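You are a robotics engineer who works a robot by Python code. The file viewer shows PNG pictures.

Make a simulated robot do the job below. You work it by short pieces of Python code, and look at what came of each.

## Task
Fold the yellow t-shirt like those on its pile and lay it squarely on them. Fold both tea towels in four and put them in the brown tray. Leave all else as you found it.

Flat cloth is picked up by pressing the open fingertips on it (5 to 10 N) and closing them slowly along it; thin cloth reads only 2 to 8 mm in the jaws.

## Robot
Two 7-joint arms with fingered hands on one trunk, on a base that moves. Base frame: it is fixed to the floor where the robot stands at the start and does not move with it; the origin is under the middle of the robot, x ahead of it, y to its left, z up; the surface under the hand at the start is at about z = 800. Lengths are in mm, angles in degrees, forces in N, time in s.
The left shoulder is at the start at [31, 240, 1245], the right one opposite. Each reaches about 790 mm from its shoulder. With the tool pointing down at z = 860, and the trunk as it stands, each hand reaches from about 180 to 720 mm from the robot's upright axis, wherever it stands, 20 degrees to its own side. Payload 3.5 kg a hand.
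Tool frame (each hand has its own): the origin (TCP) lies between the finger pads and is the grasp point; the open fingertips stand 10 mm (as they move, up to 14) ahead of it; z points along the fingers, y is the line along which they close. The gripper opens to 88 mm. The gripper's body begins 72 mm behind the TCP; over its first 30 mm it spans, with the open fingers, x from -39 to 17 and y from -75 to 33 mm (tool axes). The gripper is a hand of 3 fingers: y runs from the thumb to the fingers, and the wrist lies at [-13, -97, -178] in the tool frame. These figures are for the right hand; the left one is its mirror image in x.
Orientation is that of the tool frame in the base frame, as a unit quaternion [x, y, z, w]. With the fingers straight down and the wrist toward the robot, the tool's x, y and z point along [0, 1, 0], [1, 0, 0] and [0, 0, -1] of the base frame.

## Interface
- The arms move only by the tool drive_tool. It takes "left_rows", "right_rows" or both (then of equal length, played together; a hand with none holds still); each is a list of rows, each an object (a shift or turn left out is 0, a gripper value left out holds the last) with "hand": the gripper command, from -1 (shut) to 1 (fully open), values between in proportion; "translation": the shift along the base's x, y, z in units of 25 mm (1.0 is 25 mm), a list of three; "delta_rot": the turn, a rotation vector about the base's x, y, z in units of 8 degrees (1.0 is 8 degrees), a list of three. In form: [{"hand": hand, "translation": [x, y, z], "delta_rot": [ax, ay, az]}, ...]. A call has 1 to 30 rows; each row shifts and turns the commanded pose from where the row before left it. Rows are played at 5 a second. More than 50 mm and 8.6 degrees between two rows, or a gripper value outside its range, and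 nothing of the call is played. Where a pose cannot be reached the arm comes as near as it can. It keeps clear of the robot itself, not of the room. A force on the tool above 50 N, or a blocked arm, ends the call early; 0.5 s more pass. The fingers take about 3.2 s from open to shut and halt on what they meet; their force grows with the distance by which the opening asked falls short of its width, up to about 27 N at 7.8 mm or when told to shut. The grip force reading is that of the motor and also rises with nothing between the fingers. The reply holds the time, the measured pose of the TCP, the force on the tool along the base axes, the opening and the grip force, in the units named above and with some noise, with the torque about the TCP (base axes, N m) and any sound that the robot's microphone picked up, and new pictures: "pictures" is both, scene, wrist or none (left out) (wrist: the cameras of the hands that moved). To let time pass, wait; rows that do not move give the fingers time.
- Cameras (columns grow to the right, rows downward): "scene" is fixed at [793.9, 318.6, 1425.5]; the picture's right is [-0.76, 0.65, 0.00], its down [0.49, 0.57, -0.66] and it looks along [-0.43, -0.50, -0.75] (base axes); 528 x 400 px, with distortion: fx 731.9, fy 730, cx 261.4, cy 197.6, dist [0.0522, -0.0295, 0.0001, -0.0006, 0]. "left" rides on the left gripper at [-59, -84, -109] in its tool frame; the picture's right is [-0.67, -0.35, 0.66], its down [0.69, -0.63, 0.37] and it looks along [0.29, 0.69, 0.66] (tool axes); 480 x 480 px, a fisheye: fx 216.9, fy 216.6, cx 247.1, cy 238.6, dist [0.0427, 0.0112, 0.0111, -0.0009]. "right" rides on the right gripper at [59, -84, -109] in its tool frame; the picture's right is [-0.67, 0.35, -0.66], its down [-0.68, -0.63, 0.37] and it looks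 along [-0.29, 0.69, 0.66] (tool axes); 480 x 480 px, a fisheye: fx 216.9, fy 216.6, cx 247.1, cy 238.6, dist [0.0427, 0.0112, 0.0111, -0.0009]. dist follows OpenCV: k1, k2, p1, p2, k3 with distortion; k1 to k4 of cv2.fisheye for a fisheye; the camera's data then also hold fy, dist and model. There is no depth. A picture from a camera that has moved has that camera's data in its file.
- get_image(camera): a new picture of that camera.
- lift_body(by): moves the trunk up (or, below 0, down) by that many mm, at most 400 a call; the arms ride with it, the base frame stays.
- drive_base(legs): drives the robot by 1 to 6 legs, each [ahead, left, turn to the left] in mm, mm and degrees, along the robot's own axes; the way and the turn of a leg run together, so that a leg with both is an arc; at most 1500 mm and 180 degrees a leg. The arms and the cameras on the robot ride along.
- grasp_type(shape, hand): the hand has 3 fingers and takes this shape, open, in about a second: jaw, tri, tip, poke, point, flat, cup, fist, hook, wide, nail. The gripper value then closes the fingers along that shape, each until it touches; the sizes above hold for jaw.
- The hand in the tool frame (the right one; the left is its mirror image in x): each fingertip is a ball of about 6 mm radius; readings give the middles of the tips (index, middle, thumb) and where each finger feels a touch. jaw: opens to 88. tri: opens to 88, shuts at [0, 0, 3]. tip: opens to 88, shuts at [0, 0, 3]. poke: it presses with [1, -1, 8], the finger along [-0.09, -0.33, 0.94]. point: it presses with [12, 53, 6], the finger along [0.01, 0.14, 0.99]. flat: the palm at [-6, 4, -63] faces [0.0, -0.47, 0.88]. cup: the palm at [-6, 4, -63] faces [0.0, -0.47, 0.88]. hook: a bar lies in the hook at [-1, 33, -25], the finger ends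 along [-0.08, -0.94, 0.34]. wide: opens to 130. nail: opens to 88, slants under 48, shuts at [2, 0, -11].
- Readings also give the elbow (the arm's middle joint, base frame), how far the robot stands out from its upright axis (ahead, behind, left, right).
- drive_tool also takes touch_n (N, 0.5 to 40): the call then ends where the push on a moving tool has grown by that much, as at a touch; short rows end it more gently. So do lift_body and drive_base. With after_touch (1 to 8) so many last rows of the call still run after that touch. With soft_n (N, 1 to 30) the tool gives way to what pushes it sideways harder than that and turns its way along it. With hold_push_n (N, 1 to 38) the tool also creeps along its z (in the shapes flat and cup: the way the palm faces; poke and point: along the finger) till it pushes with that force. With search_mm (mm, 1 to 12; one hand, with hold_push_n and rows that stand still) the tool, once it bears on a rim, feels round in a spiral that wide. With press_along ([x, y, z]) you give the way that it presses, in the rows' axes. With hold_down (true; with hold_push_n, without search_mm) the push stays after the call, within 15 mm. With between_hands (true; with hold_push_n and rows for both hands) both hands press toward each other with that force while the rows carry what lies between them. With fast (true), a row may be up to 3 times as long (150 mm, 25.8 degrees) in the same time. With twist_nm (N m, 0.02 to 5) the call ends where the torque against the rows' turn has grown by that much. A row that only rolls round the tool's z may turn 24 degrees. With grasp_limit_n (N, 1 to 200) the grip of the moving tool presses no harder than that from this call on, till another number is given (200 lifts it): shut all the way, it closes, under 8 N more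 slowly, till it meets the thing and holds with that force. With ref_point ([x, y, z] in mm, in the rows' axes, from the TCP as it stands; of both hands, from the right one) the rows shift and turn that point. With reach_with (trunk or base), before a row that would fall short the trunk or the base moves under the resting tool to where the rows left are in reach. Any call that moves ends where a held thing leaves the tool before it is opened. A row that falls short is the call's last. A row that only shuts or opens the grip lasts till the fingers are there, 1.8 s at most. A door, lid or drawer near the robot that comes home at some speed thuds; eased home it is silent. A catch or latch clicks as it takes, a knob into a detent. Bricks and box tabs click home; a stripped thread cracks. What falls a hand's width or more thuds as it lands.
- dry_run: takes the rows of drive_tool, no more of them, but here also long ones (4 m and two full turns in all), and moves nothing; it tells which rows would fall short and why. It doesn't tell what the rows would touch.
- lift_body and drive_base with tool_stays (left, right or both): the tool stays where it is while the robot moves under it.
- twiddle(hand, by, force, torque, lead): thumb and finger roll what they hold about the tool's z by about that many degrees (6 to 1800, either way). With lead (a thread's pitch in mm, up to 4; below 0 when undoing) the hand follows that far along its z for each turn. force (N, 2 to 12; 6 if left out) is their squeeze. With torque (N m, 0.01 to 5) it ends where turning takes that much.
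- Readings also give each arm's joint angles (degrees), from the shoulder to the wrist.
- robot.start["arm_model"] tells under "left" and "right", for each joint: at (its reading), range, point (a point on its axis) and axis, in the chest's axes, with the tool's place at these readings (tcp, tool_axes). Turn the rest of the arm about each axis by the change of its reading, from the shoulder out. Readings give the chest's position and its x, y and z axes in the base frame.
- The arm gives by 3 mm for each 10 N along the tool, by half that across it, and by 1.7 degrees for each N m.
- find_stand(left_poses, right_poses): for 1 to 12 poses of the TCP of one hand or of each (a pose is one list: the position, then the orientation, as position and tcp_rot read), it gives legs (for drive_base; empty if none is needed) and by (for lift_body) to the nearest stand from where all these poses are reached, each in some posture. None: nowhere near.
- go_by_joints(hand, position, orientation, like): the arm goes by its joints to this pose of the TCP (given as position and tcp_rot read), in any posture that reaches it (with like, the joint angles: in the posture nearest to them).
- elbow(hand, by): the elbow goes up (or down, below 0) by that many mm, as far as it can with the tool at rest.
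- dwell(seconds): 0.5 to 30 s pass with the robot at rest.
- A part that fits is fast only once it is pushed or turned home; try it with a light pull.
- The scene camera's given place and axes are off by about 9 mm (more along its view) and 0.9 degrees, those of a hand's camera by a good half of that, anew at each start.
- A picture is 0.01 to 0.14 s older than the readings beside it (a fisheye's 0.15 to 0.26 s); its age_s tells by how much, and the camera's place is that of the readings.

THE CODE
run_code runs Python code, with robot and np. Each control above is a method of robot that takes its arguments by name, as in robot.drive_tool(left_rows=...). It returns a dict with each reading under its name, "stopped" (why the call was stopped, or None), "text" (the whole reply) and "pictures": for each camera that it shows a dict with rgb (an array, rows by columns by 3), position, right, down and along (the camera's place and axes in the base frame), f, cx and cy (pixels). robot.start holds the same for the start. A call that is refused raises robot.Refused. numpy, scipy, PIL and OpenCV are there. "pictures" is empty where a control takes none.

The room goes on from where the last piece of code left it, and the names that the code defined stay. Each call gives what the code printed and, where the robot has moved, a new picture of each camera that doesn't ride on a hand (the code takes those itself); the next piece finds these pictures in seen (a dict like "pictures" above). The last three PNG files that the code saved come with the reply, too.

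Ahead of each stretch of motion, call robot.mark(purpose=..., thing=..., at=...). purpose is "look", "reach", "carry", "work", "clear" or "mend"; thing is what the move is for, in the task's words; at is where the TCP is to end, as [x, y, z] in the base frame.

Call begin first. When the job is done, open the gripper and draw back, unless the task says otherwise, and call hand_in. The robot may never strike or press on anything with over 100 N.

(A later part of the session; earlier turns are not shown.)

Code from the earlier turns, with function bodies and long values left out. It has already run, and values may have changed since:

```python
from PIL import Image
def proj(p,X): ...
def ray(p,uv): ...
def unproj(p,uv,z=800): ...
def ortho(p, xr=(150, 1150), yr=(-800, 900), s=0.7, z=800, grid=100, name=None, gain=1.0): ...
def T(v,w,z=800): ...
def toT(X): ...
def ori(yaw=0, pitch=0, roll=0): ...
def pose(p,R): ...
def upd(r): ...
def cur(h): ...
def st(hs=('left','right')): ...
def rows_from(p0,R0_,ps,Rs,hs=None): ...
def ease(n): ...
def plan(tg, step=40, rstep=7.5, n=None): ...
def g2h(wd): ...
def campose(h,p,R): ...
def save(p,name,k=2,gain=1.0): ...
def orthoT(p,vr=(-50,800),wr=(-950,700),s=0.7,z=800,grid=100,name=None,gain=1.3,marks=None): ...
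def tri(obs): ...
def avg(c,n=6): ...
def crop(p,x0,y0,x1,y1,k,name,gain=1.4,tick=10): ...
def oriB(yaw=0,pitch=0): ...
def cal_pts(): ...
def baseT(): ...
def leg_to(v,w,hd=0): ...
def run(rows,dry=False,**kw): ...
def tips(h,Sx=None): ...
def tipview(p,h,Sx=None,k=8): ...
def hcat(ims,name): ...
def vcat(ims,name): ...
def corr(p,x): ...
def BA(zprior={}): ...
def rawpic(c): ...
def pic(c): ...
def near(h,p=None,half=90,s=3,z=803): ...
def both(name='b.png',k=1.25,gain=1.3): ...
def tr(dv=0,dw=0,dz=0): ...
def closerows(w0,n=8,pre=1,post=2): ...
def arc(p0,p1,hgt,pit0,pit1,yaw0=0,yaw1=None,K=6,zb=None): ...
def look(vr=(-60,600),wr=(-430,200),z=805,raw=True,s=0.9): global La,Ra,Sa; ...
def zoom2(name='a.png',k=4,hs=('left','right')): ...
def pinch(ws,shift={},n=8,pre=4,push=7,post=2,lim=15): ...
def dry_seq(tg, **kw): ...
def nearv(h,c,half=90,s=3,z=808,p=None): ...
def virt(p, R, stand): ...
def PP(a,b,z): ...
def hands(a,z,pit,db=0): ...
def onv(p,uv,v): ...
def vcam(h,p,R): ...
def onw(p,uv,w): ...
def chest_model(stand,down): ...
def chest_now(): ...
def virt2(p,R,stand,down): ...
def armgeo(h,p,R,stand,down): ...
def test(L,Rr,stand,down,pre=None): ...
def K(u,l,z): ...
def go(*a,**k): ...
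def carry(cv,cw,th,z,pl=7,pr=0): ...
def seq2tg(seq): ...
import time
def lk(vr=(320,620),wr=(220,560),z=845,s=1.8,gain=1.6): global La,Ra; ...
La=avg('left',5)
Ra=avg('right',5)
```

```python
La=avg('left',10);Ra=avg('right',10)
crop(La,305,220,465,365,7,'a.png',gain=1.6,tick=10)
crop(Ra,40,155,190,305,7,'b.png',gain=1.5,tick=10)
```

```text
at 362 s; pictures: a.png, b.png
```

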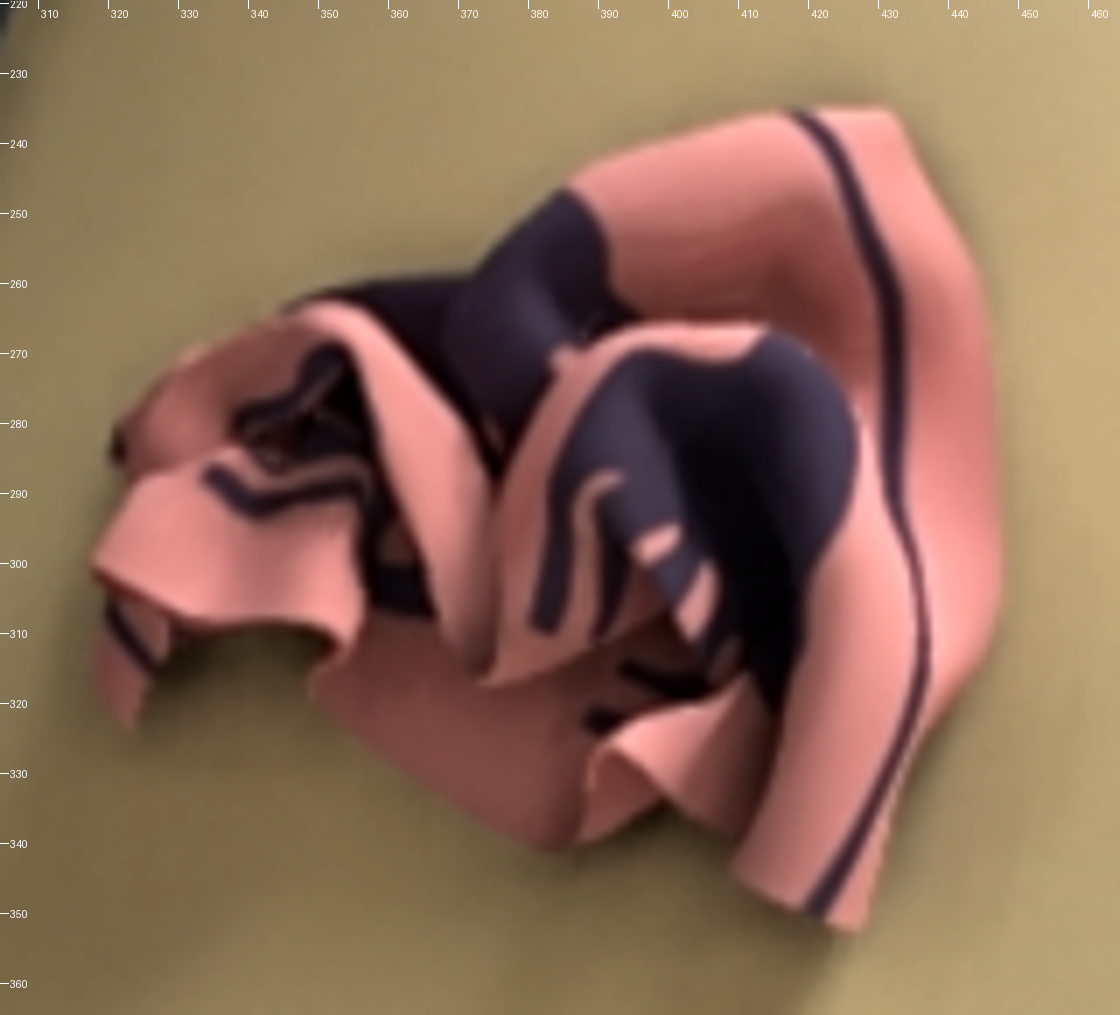

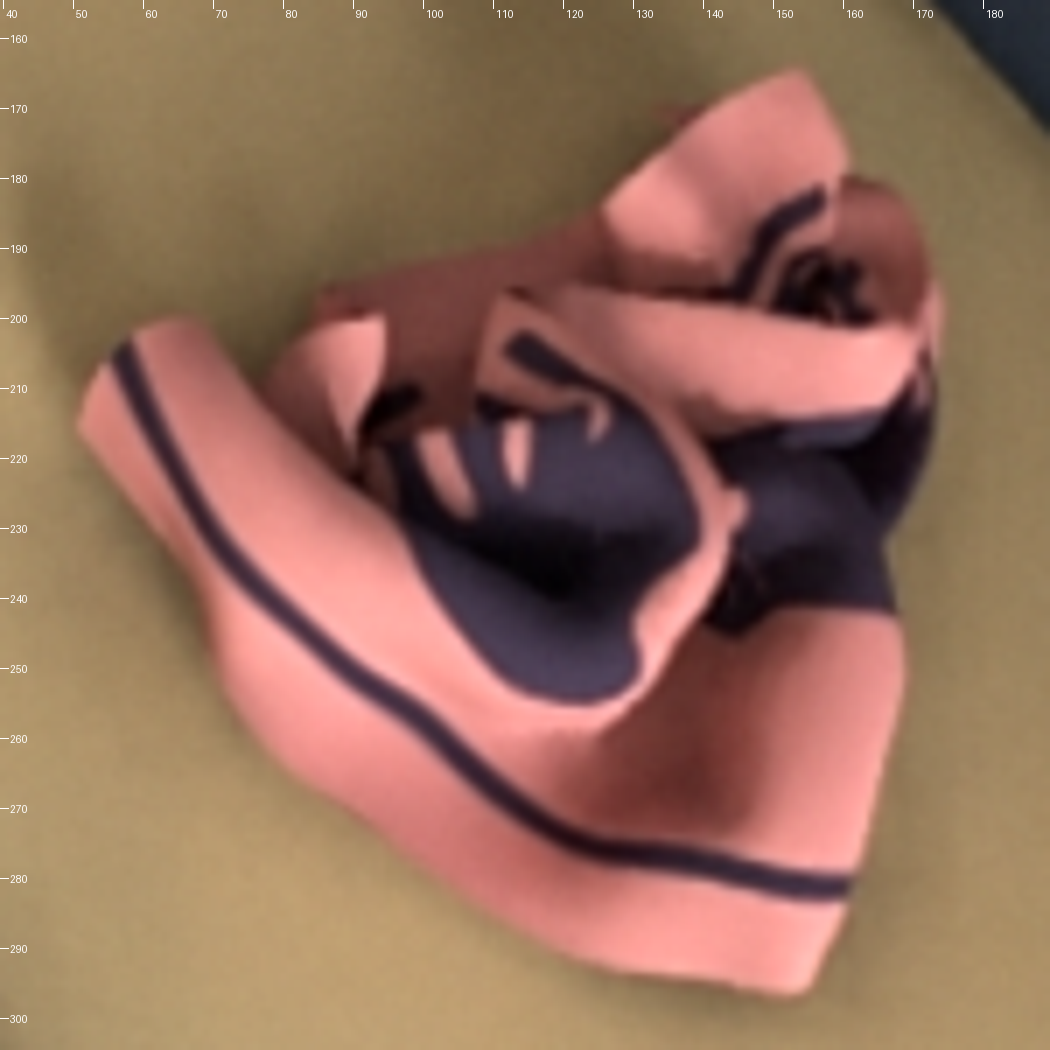

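```python
for nm,a,b in [('NL corner',(427,352.5),(50.5,215)),('NL stripe',(421,350),(57,204)),('NL fold',(409,344),(66,200)),('NR',(432,235),(155,296)),('NR stripe',(418,235.5),(161,281)),('motif R',(385,246),(167,242)),('far top',(317.5,300),(154,164.5)),('mid peak',(392,326),(94,200)),('mid2',(373,317),(111,196)),('far corner',(323,323),(134,171)),('edge low',(387,340),(85,197))]:
    X,e=tri([(La,a),(Ra,b)]);print(nm,X.round(0),e)
print(toT(unproj(La,[(323,323),(319,306),(327,315)],803)).round(0))
```

```text
NL corner [ 330. -563.  810.] [0.5, 0.5]
NL stripe [ 338. -563.  832.] [0.4, 0.4]
NL fold [ 356. -565.  833.] [2.1, 2.1]
NR [ 366. -766.  814.] [1.1, 1.1]
NR stripe [ 389. -758.  824.] [0.2, 0.2]
motif R [ 441. -720.  845.] [1.1, 1.1]
far top [ 531. -587.  866.] [0.4, 0.4]
mid peak [ 394. -586.  832.] [0.4, 0.4]
mid2 [ 432. -592.  826.] [0.8, 0.8]
far corner [ 538. -553.  807.] [0.7, 0.7]
edge low [ 399. -563.  809.] [0.3, 0.3]
[[ 539. -553.  803.]
 [ 566. -584.  803.]
 [ 538. -572.  803.]]
at 362 s; pictures: none, as the robot has not moved
```

```python
robot.mark(purpose='reach',thing='pink tea towel',at=[float(a) for a in T(345,-581,880)])
upd(robot.drive_base(legs=[leg_to(-208,-520,0)])); print(baseT())
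go({'left':[(T(370,-600,960),ori(-20,6)),(T(343,-581,880),ori(-12,2))],'right':[(T(300,-830,1030),ori(20,10)),(T(290,-810,1020),ori(25,10))]},grip={'left':44},step=40)
st()
lk(vr=(260,600),wr=(-800,-480),z=820,s=2.0,gain=1.4)
```

```text
(np.float64(-212.84511853072138), np.float64(-523.6782557235341), np.float64(0.09999999999999964))
DRY 7 ['every row is in reach']
left T [ 341.7 -578.7  880.2] base [ 760.1 -492.6  880.2] F [-1.9, -2.9, -0.4] w 42.8 gf 0.1 J [55.0, 8.2, -47.5, 75.7, 39.5, -87.4, 74.7] elbT [  78. -308. 1025.]
right T [ 289.5 -808.4 1020.5] base [ 758.1 -728.2 1020.5] F [0.2, 0.3, 1.0] w 48.4 gf 0.1 J [52.8, 86.9, -53.0, 117.0, 79.0, -44.5, 41.7] elbT [  -48. -1044.  1223.]
stopped: None | clock 366.2 | base [206.5, -556.7, 12.4] | chest [206.6, -560.5, 1206.3] [-282.0, 172.0]
at 366 s; pictures: scene, a.png, b.png
```

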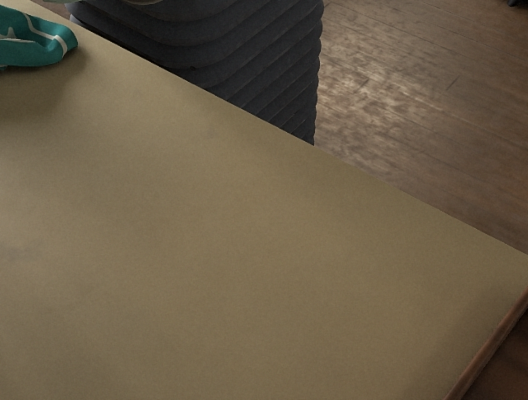

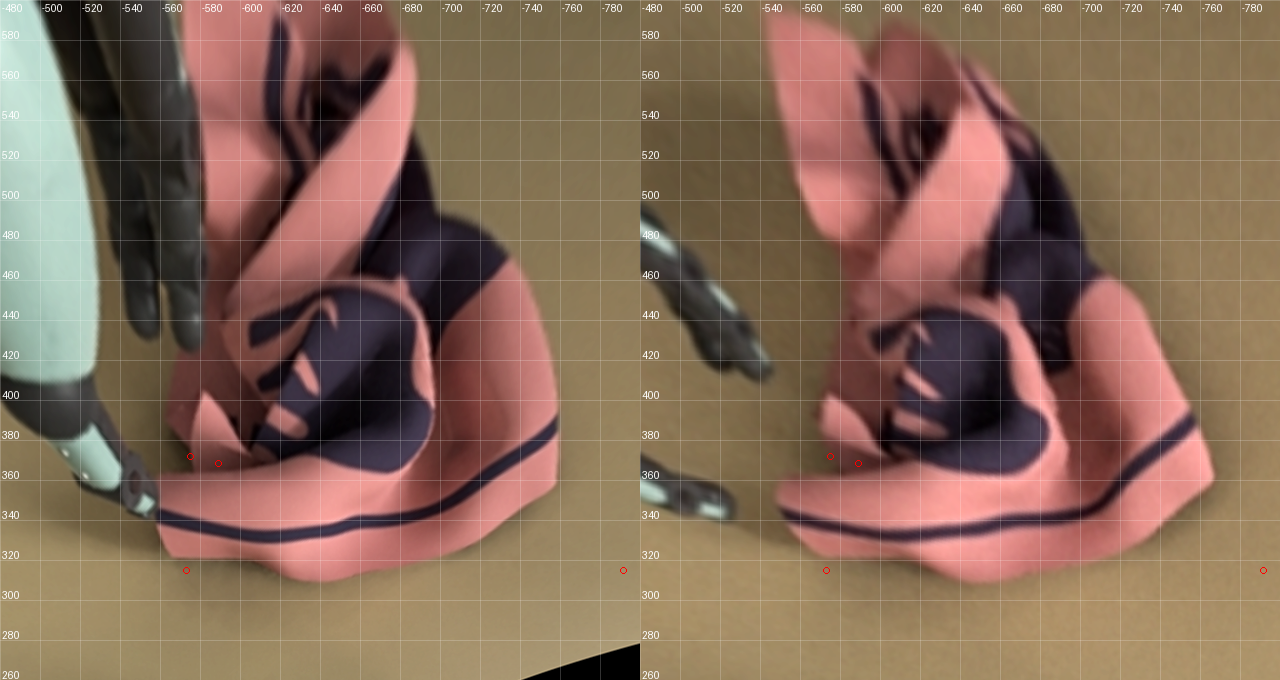

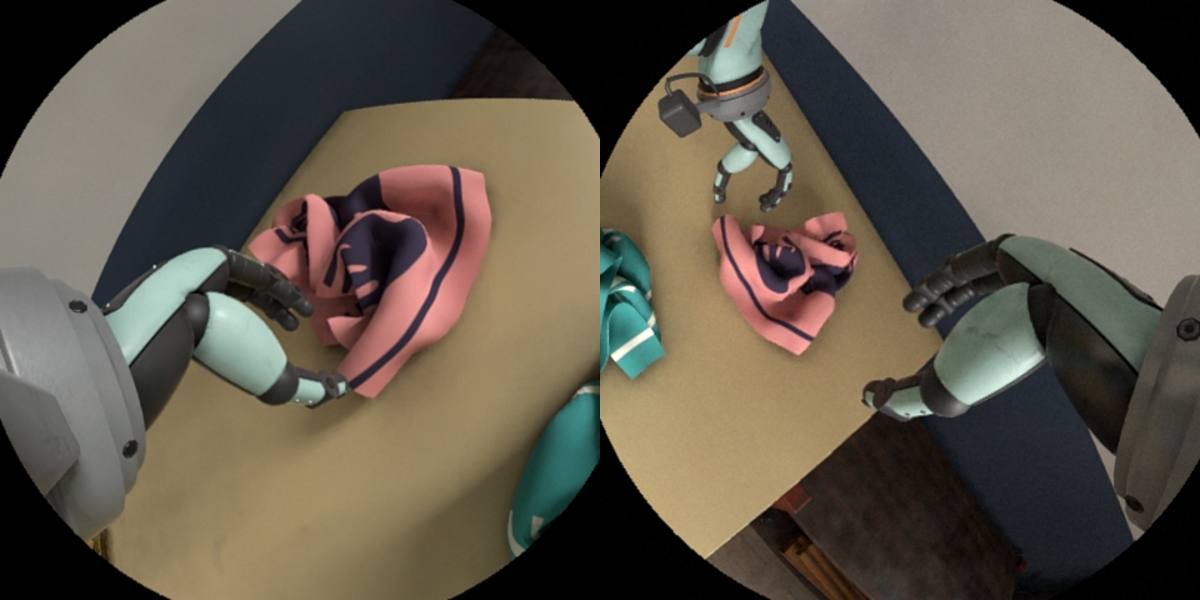

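```python
robot.mark(purpose='reach',thing='pink tea towel',at=[float(a) for a in T(340,-579,820)])
go({'left':[(T(340,-579,820),ori(-10,0))]},grip={'left':38},step=20)
run({'left':[{'hand':g2h(38*(1-(i+1)/6))} for i in range(6)]+[{}]},grasp_limit_n=15); st(['left'])
robot.mark(purpose='work',thing='pink tea towel',at=[float(a) for a in T(310,-430,860)])
go({'left':[(T(336,-565,842),None),(T(322,-500,858),None),(T(310,-430,860),ori(-10,0))]},step=25)
st()
lk(vr=(200,620),wr=(-820,-360),z=815,s=1.45,gain=1.4)
```

```text
DRY 4 ['every row is in reach']
left T [ 340.2 -578.9  820.6] base [ 758.7 -493.1  820.6] F [-0.3, -2.3, -0.9] w 8.1 gf 14.9 J [54.2, 5.8, -51.5, 65.3, 35.9, -78.0, 74.3] elbT [  72. -320. 1019.]
stopped: None | clock 370.1 | base [206.5, -556.7, 12.4] | chest [206.6, -560.5, 1206.5] [-282.0, 172.0]
DRY 7 ['every row is in reach']
left T [ 309.5 -430.2  860. ] base [ 697.  -354.4  860. ] F [0.8, -3.0, 0.8] w 6.8 gf 15.6 J [40.6, 29.2, -42.6, 98.1, 47.0, -89.2, 71.5] elbT [  31. -182. 1001.]
right T [ 289.6 -808.5 1020.5] base [ 758.2 -728.2 1020.5] F [-0.1, 0.6, 0.8] w 48.4 gf 0.0 J [52.7, 86.9, -53.0, 116.9, 79.1, -44.4, 41.5] elbT [  -48. -1044.  1223.]
stopped: None | clock 372.1 | base [206.5, -556.7, 12.4] | chest [206.3, -560.0, 1206.7] [-282.0, 172.0]
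at 372 s; pictures: scene, a.png, b.png
```

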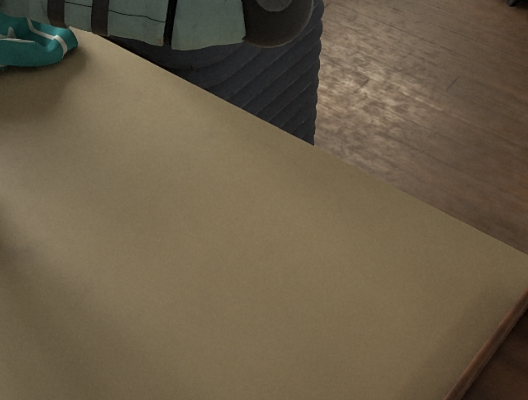

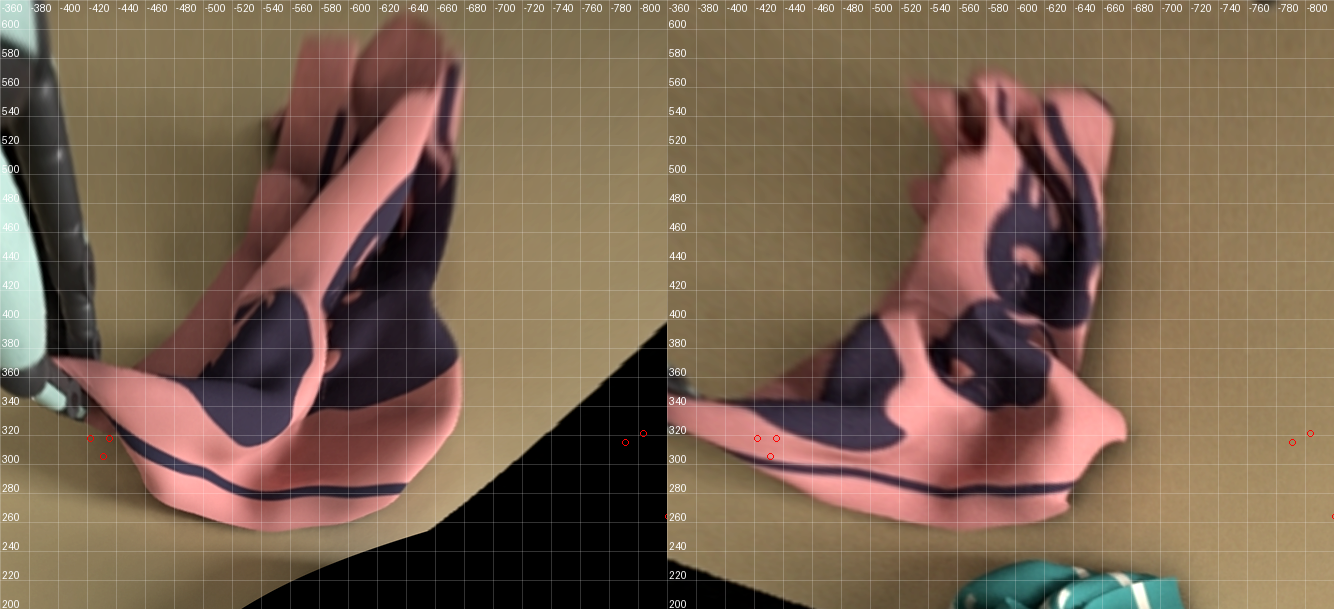

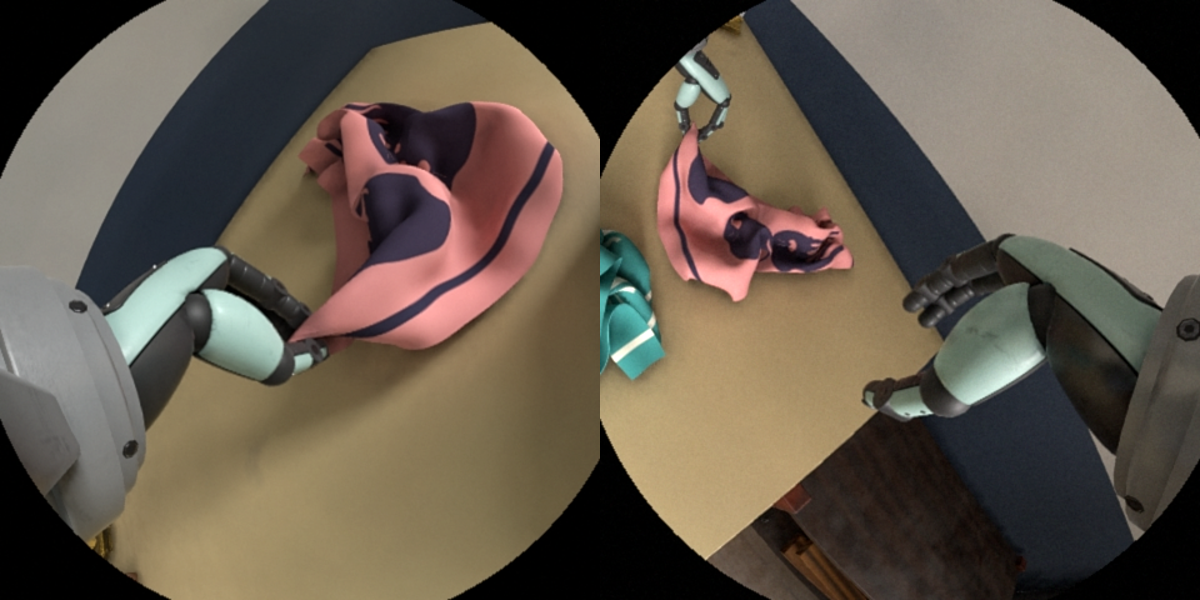

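```python
La=avg('left',10);Ra=avg('right',10)
crop(La,330,60,470,220,6,'a.png',gain=1.4,tick=10)
crop(Ra,35,85,215,255,6,'b.png',gain=1.5,tick=10)
```

```text
at 372 s; pictures: a.png, b.png
```

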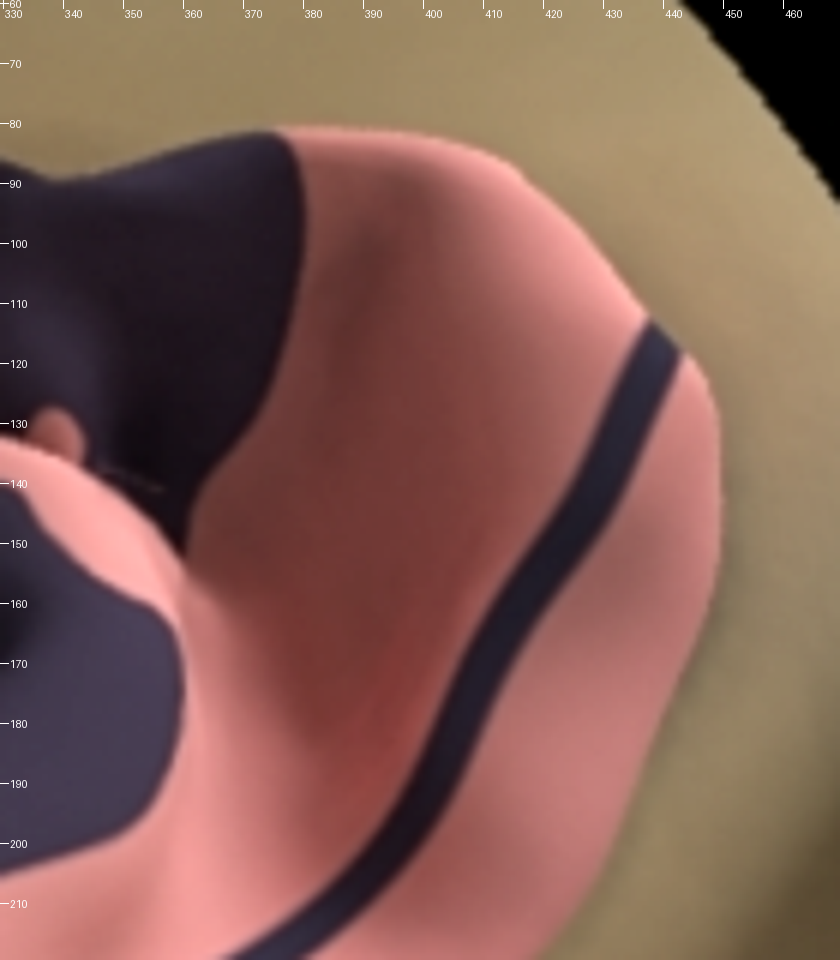

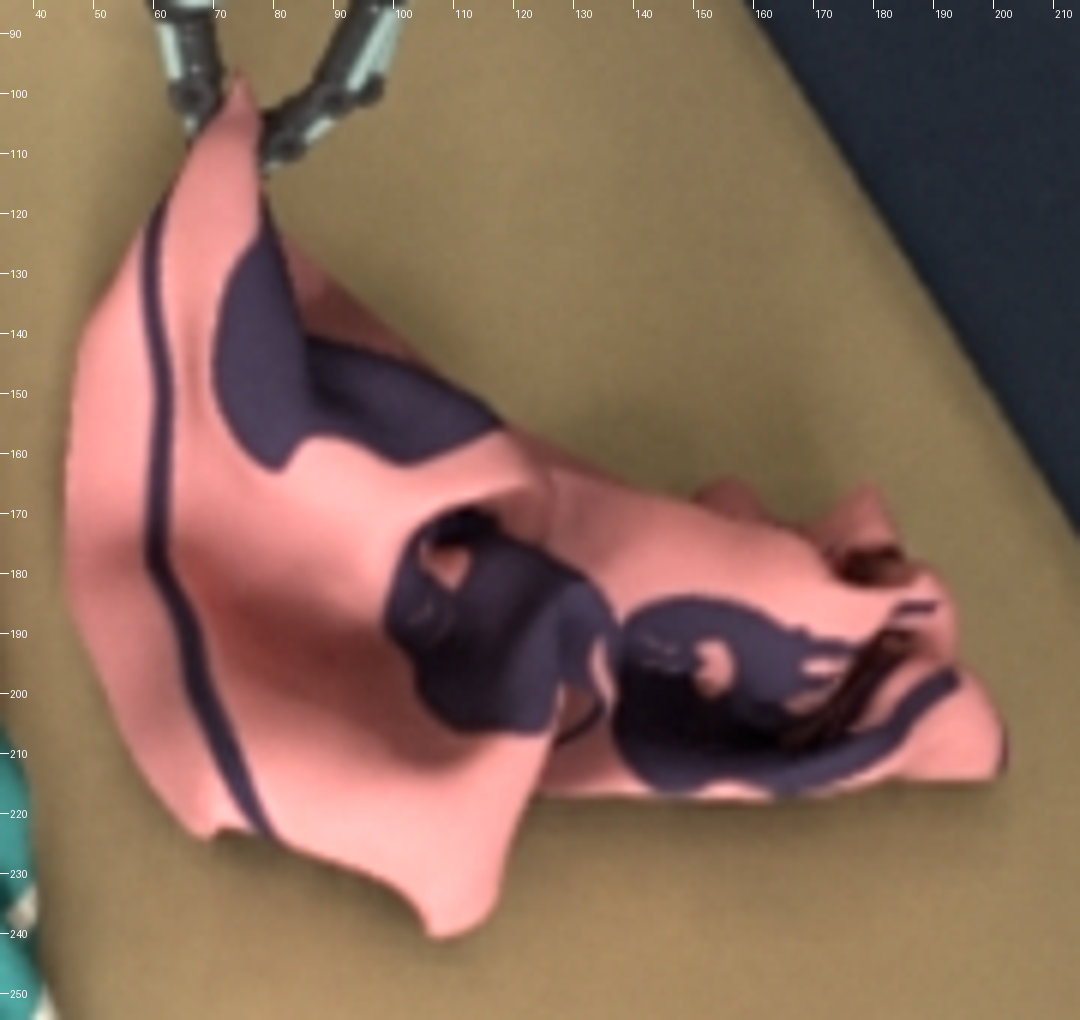

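```python
for nm,a,b in [('stripe end',(441,115),(80,224)),('corner',(449,132),(68,224)),('bend',(415,87),(106,240)),('stripe mid',(400,196),(60,178))]:
    X,e=tri([(La,a),(Ra,b)]);print(nm,X.round(0),e)
print(toT(unproj(Ra,[(68,224),(57,210),(47,185),(46,160)],806)).round(0))
robot.mark(purpose='reach',thing='pink tea towel',at=[float(a) for a in T(284,-622,870)])
go({'right':[(T(290,-700,940),ori(18,5)),(T(286,-625,872),ori(12,0))]},grip={'right':32},step=40)
st(['right'])
Rb=avg('right',6)
hcat([nearv('left',(290,-620),half=90,s=3.2,z=808),nearv('right',(290,-620),half=90,s=3.2,z=808,p=Rb)],'a.png'); both()
```

```text
stripe end [ 285. -641.  814.] [1.8, 1.8]
corner [ 273. -631.  805.] [0.1, 0.1]
bend [ 320. -673.  813.] [3.1, 3.1]
stripe mid [ 280. -550.  810.] [0.6, 0.6]
[[ 272. -632.  806.]
 [ 263. -605.  806.]
 [ 258. -558.  806.]
 [ 266. -506.  806.]]
DRY 6 ['every row is in reach']
right T [ 285.6 -623.6  872.4] base [ 714.9 -548.4  872.4] F [0.3, 0.9, 0.7] w 32.9 gf 0.1 J [54.2, 43.3, -64.0, 106.0, 53.1, -81.7, 87.4] elbT [  66. -914. 1077.]
stopped: None | clock 373.8 | base [206.5, -556.7, 12.4] | chest [206.3, -558.7, 1206.7] [-282.0, 172.0]
at 374 s; pictures: scene, a.png, b.png
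```

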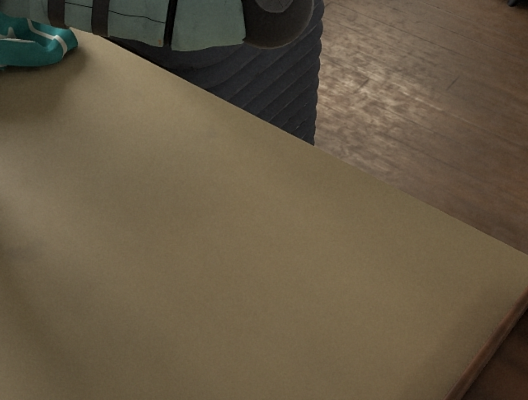

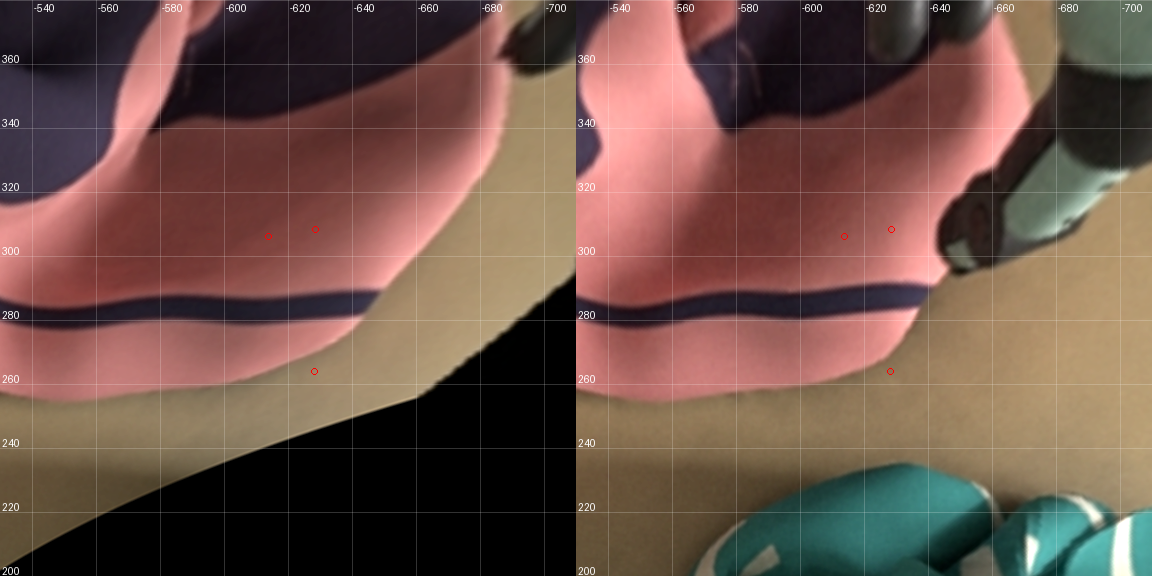

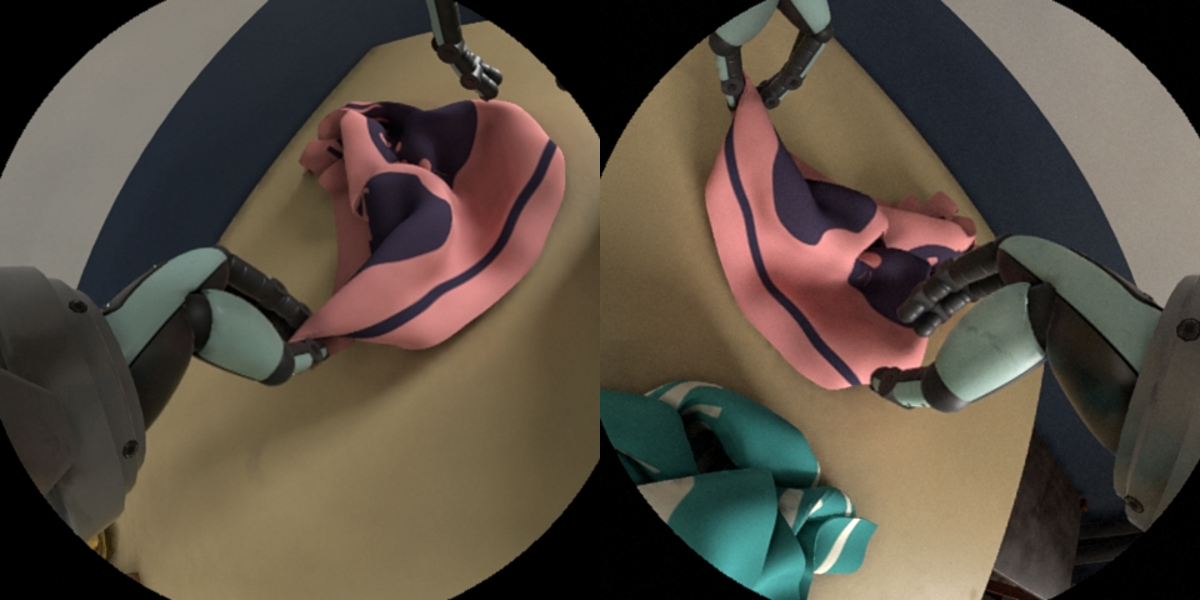

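```python
robot.mark(purpose='work',thing='pink tea towel',at=[float(a) for a in T(300,-420,1110)])
go({'left':[(T(306,-432,980),ori(-12,8)),(T(300,-420,1110),ori(-14,20))],'right':[(T(280,-670,905),ori(18,3)),(T(275,-690,920),ori(25,6))]},step=35)
st()
La=avg('left',6);Ra=avg('right',6);Sa=avg('scene',4)
both(k=1.4)
```

```text
DRY 8 ['every row is in reach']
left T [ 300.8 -421.5 1109.3] base [ 686.7 -347.7 1109.3] F [-4.4, -1.0, -4.1] w 6.8 gf 14.8 J [53.4, 37.7, -27.3, 124.0, 65.2, -112.2, 81.6] elbT [  75. -154. 1076.]
right T [ 275.7 -692.2  919.3] base [ 719.8 -617.6  919.3] F [-0.6, 0.0, -1.1] w 32.9 gf 0.1 J [51.3, 62.9, -60.6, 116.9, 54.3, -60.6, 67.4] elbT [  20. -992. 1129.]
stopped: None | clock 376.7 | base [206.5, -556.7, 12.4] | chest [206.2, -559.2, 1207.0] [-282.0, 172.0]
at 377 s; pictures: scene, b.png
```

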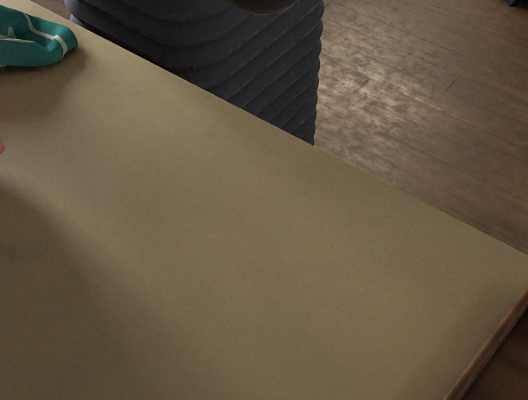

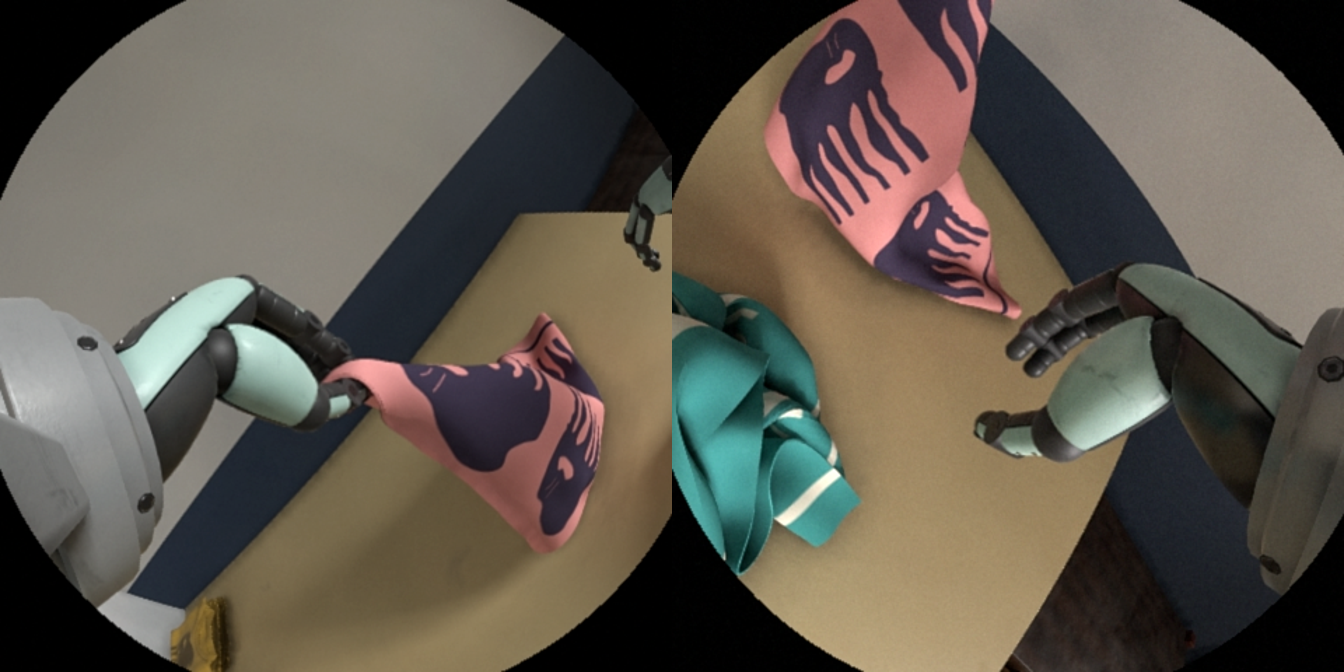

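```python
robot.mark(purpose='carry',thing='pink tea towel',at=[float(a) for a in T(270,-190,1120)])
go({'left':[(T(270,-190,1120),ori(-14,20))],'right':[(T(290,-600,925),ori(30,10)),(T(290,-500,930),ori(35,12))][1:]},step=35)
st()
La=avg('left',6);Ra=avg('right',6);Sa=avg('scene',4)
both(k=1.4); crop(Sa,0,60,300,400,3,'a.png',gain=1.6,tick=20)
```

```text
DRY 7 ['every row is in reach']
left T [ 270.  -189.3 1120.8] base [ 607.1 -127.4 1120.8] F [-2.0, -1.6, -3.7] w 6.8 gf 15.2 J [22.1, 61.0, 12.3, 123.3, 86.6, -89.8, 45.2] elbT [ -72.  -27. 1081.]
right T [ 290.1 -499.8  930. ] base [ 692.9 -426.5  930. ] F [0.0, 1.3, 0.2] w 33.0 gf 0.1 J [60.8, 33.6, -64.1, 103.8, 47.3, -68.6, 70.2] elbT [  96. -859. 1081.]
stopped: None | clock 379.5 | base [206.5, -556.7, 12.4] | chest [205.9, -557.5, 1206.0] [-282.0, 172.0]
at 380 s; pictures: scene, b.png, a.png
```

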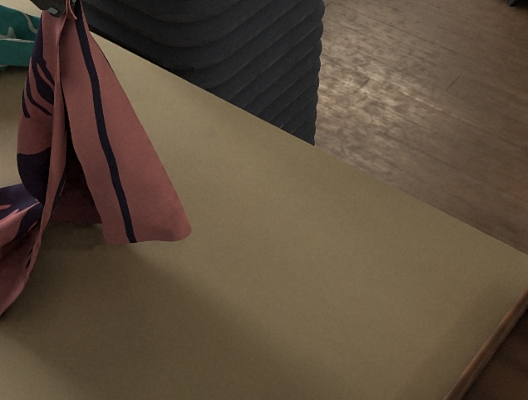

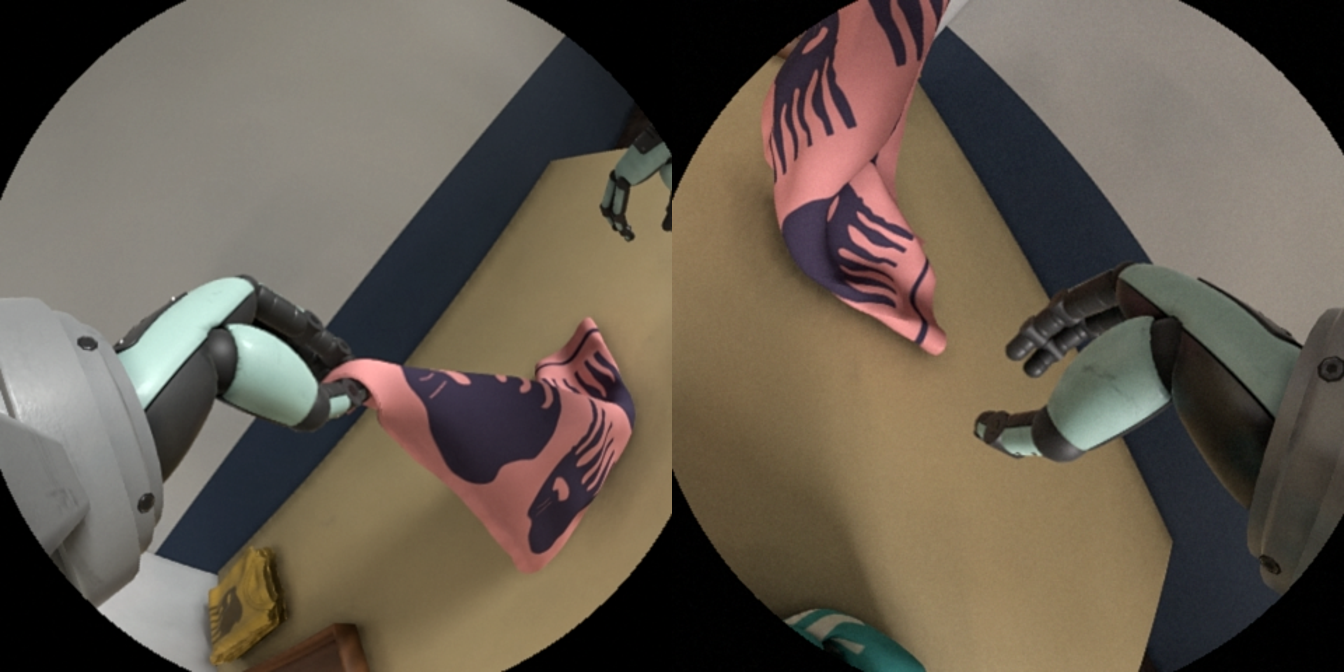

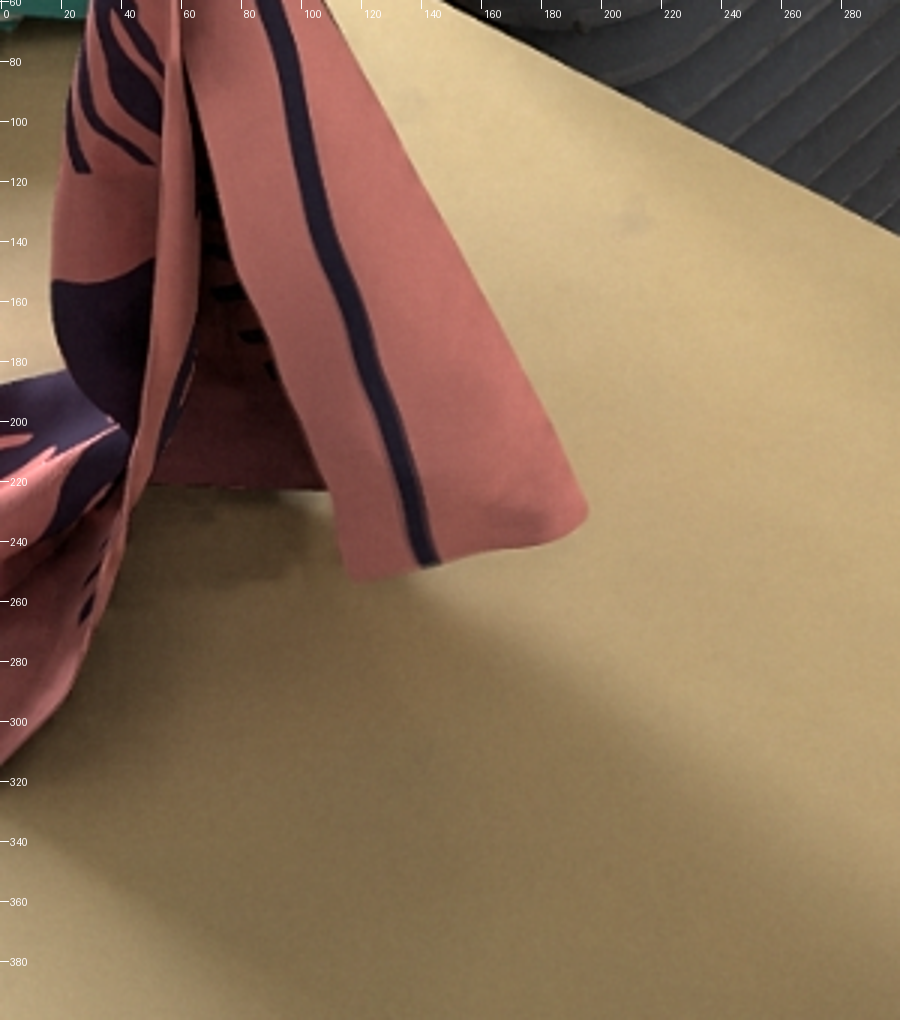

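```python
robot.mark(purpose='work',thing='pink tea towel',at=[float(a) for a in T(300,-280,1350)])
go({'left':[(T(290,-240,1240),ori(0,32)),(T(300,-280,1350),ori(15,45))],'right':[(T(250,-505,960),ori(35,20)),(T(215,-510,990),ori(35,30))]},step=32)
st()
time.sleep(2)
La=avg('left',3);Ra=avg('right',3);Sa=avg('scene',3)
both(k=1.4)
```

```text
DRY 8 ['every row is in reach']
left T [ 300.5 -281.1 1350.5] base [ 656.5 -210.6 1350.5] F [-5.0, -1.8, -4.0] w 6.8 gf 14.9 J [77.0, 60.1, -22.0, 124.2, 75.3, -133.1, 104.8] elbT [  74.  -94. 1234.]
right T [ 214.8 -511.   990.5] base [ 621.7 -453.5  990.5] F [0.4, 1.7, -0.2] w 33.0 gf 0.0 J [48.6, 39.1, -61.0, 130.1, 24.2, -76.4, 82.9] elbT [  52. -902. 1046.]
stopped: None | clock 381.8 | base [206.5, -556.7, 12.4] | chest [205.9, -558.4, 1206.7] [-282.0, 172.0]
at 384 s; pictures: scene, b.png
```

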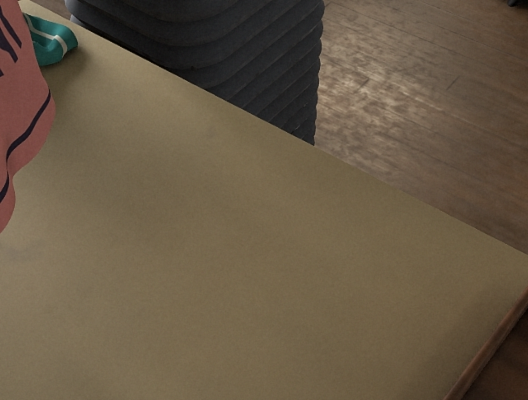

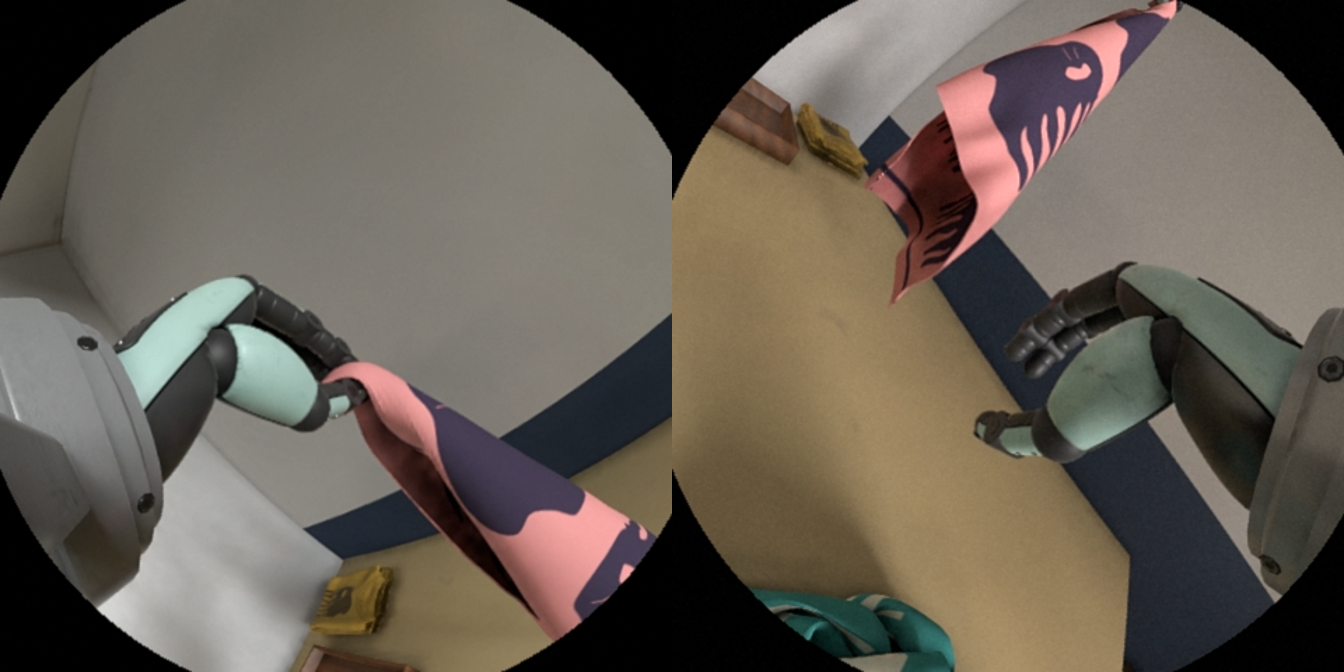

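```python
La=avg('left',5);Ra=avg('right',8);Sa=avg('scene',5)
crop(Ra,120,0,380,240,4,'a.png',gain=1.5,tick=10)
crop(La,200,220,480,480,4,'b.png',gain=1.8,tick=10)
crop(Sa,0,0,120,260,4,'c.png',gain=1.8,tick=10)
print(toT(La['position']),toT(Ra['position']),toT(Sa['position']))
for nm,uv in [('D',(157,217)),('C',(138,133)),('fold',(189,61))]:
    d=ray(Ra,[uv])[0]; print(nm,[ (toT(Ra['position']+d*t).round(0),round(np.linalg.norm(Ra['position']+d*t-cur('left')[0]))) for t in (200,250,300,350,400)])
```

```text
[ 178.11748511 -375.26938854 1367.8041884 ] [  84.96393154 -533.53161374 1040.61543983] [ 550.22510732  203.54166338 1424.42448808]
D [(array([ 225., -421.,  953.]), 428), (array([ 260., -392.,  931.]), 436), (array([ 295., -364.,  909.]), 449), (array([ 330., -336.,  888.]), 467), (array([ 365., -308.,  866.]), 490)]
C [(array([ 189., -369.,  995.]), 383), (array([ 216., -328.,  983.]), 380), (array([ 242., -287.,  972.]), 384), (array([ 268., -246.,  960.]), 393), (array([ 294., -205.,  949.]), 409)]
fold [(array([ 182., -360., 1065.]), 319), (array([ 206., -317., 1072.]), 297), (array([ 230., -274., 1078.]), 282), (array([ 254., -230., 1084.]), 275), (array([ 279., -187., 1090.]), 277)]
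at 387 s; pictures: a.png, b.png, c.png
```

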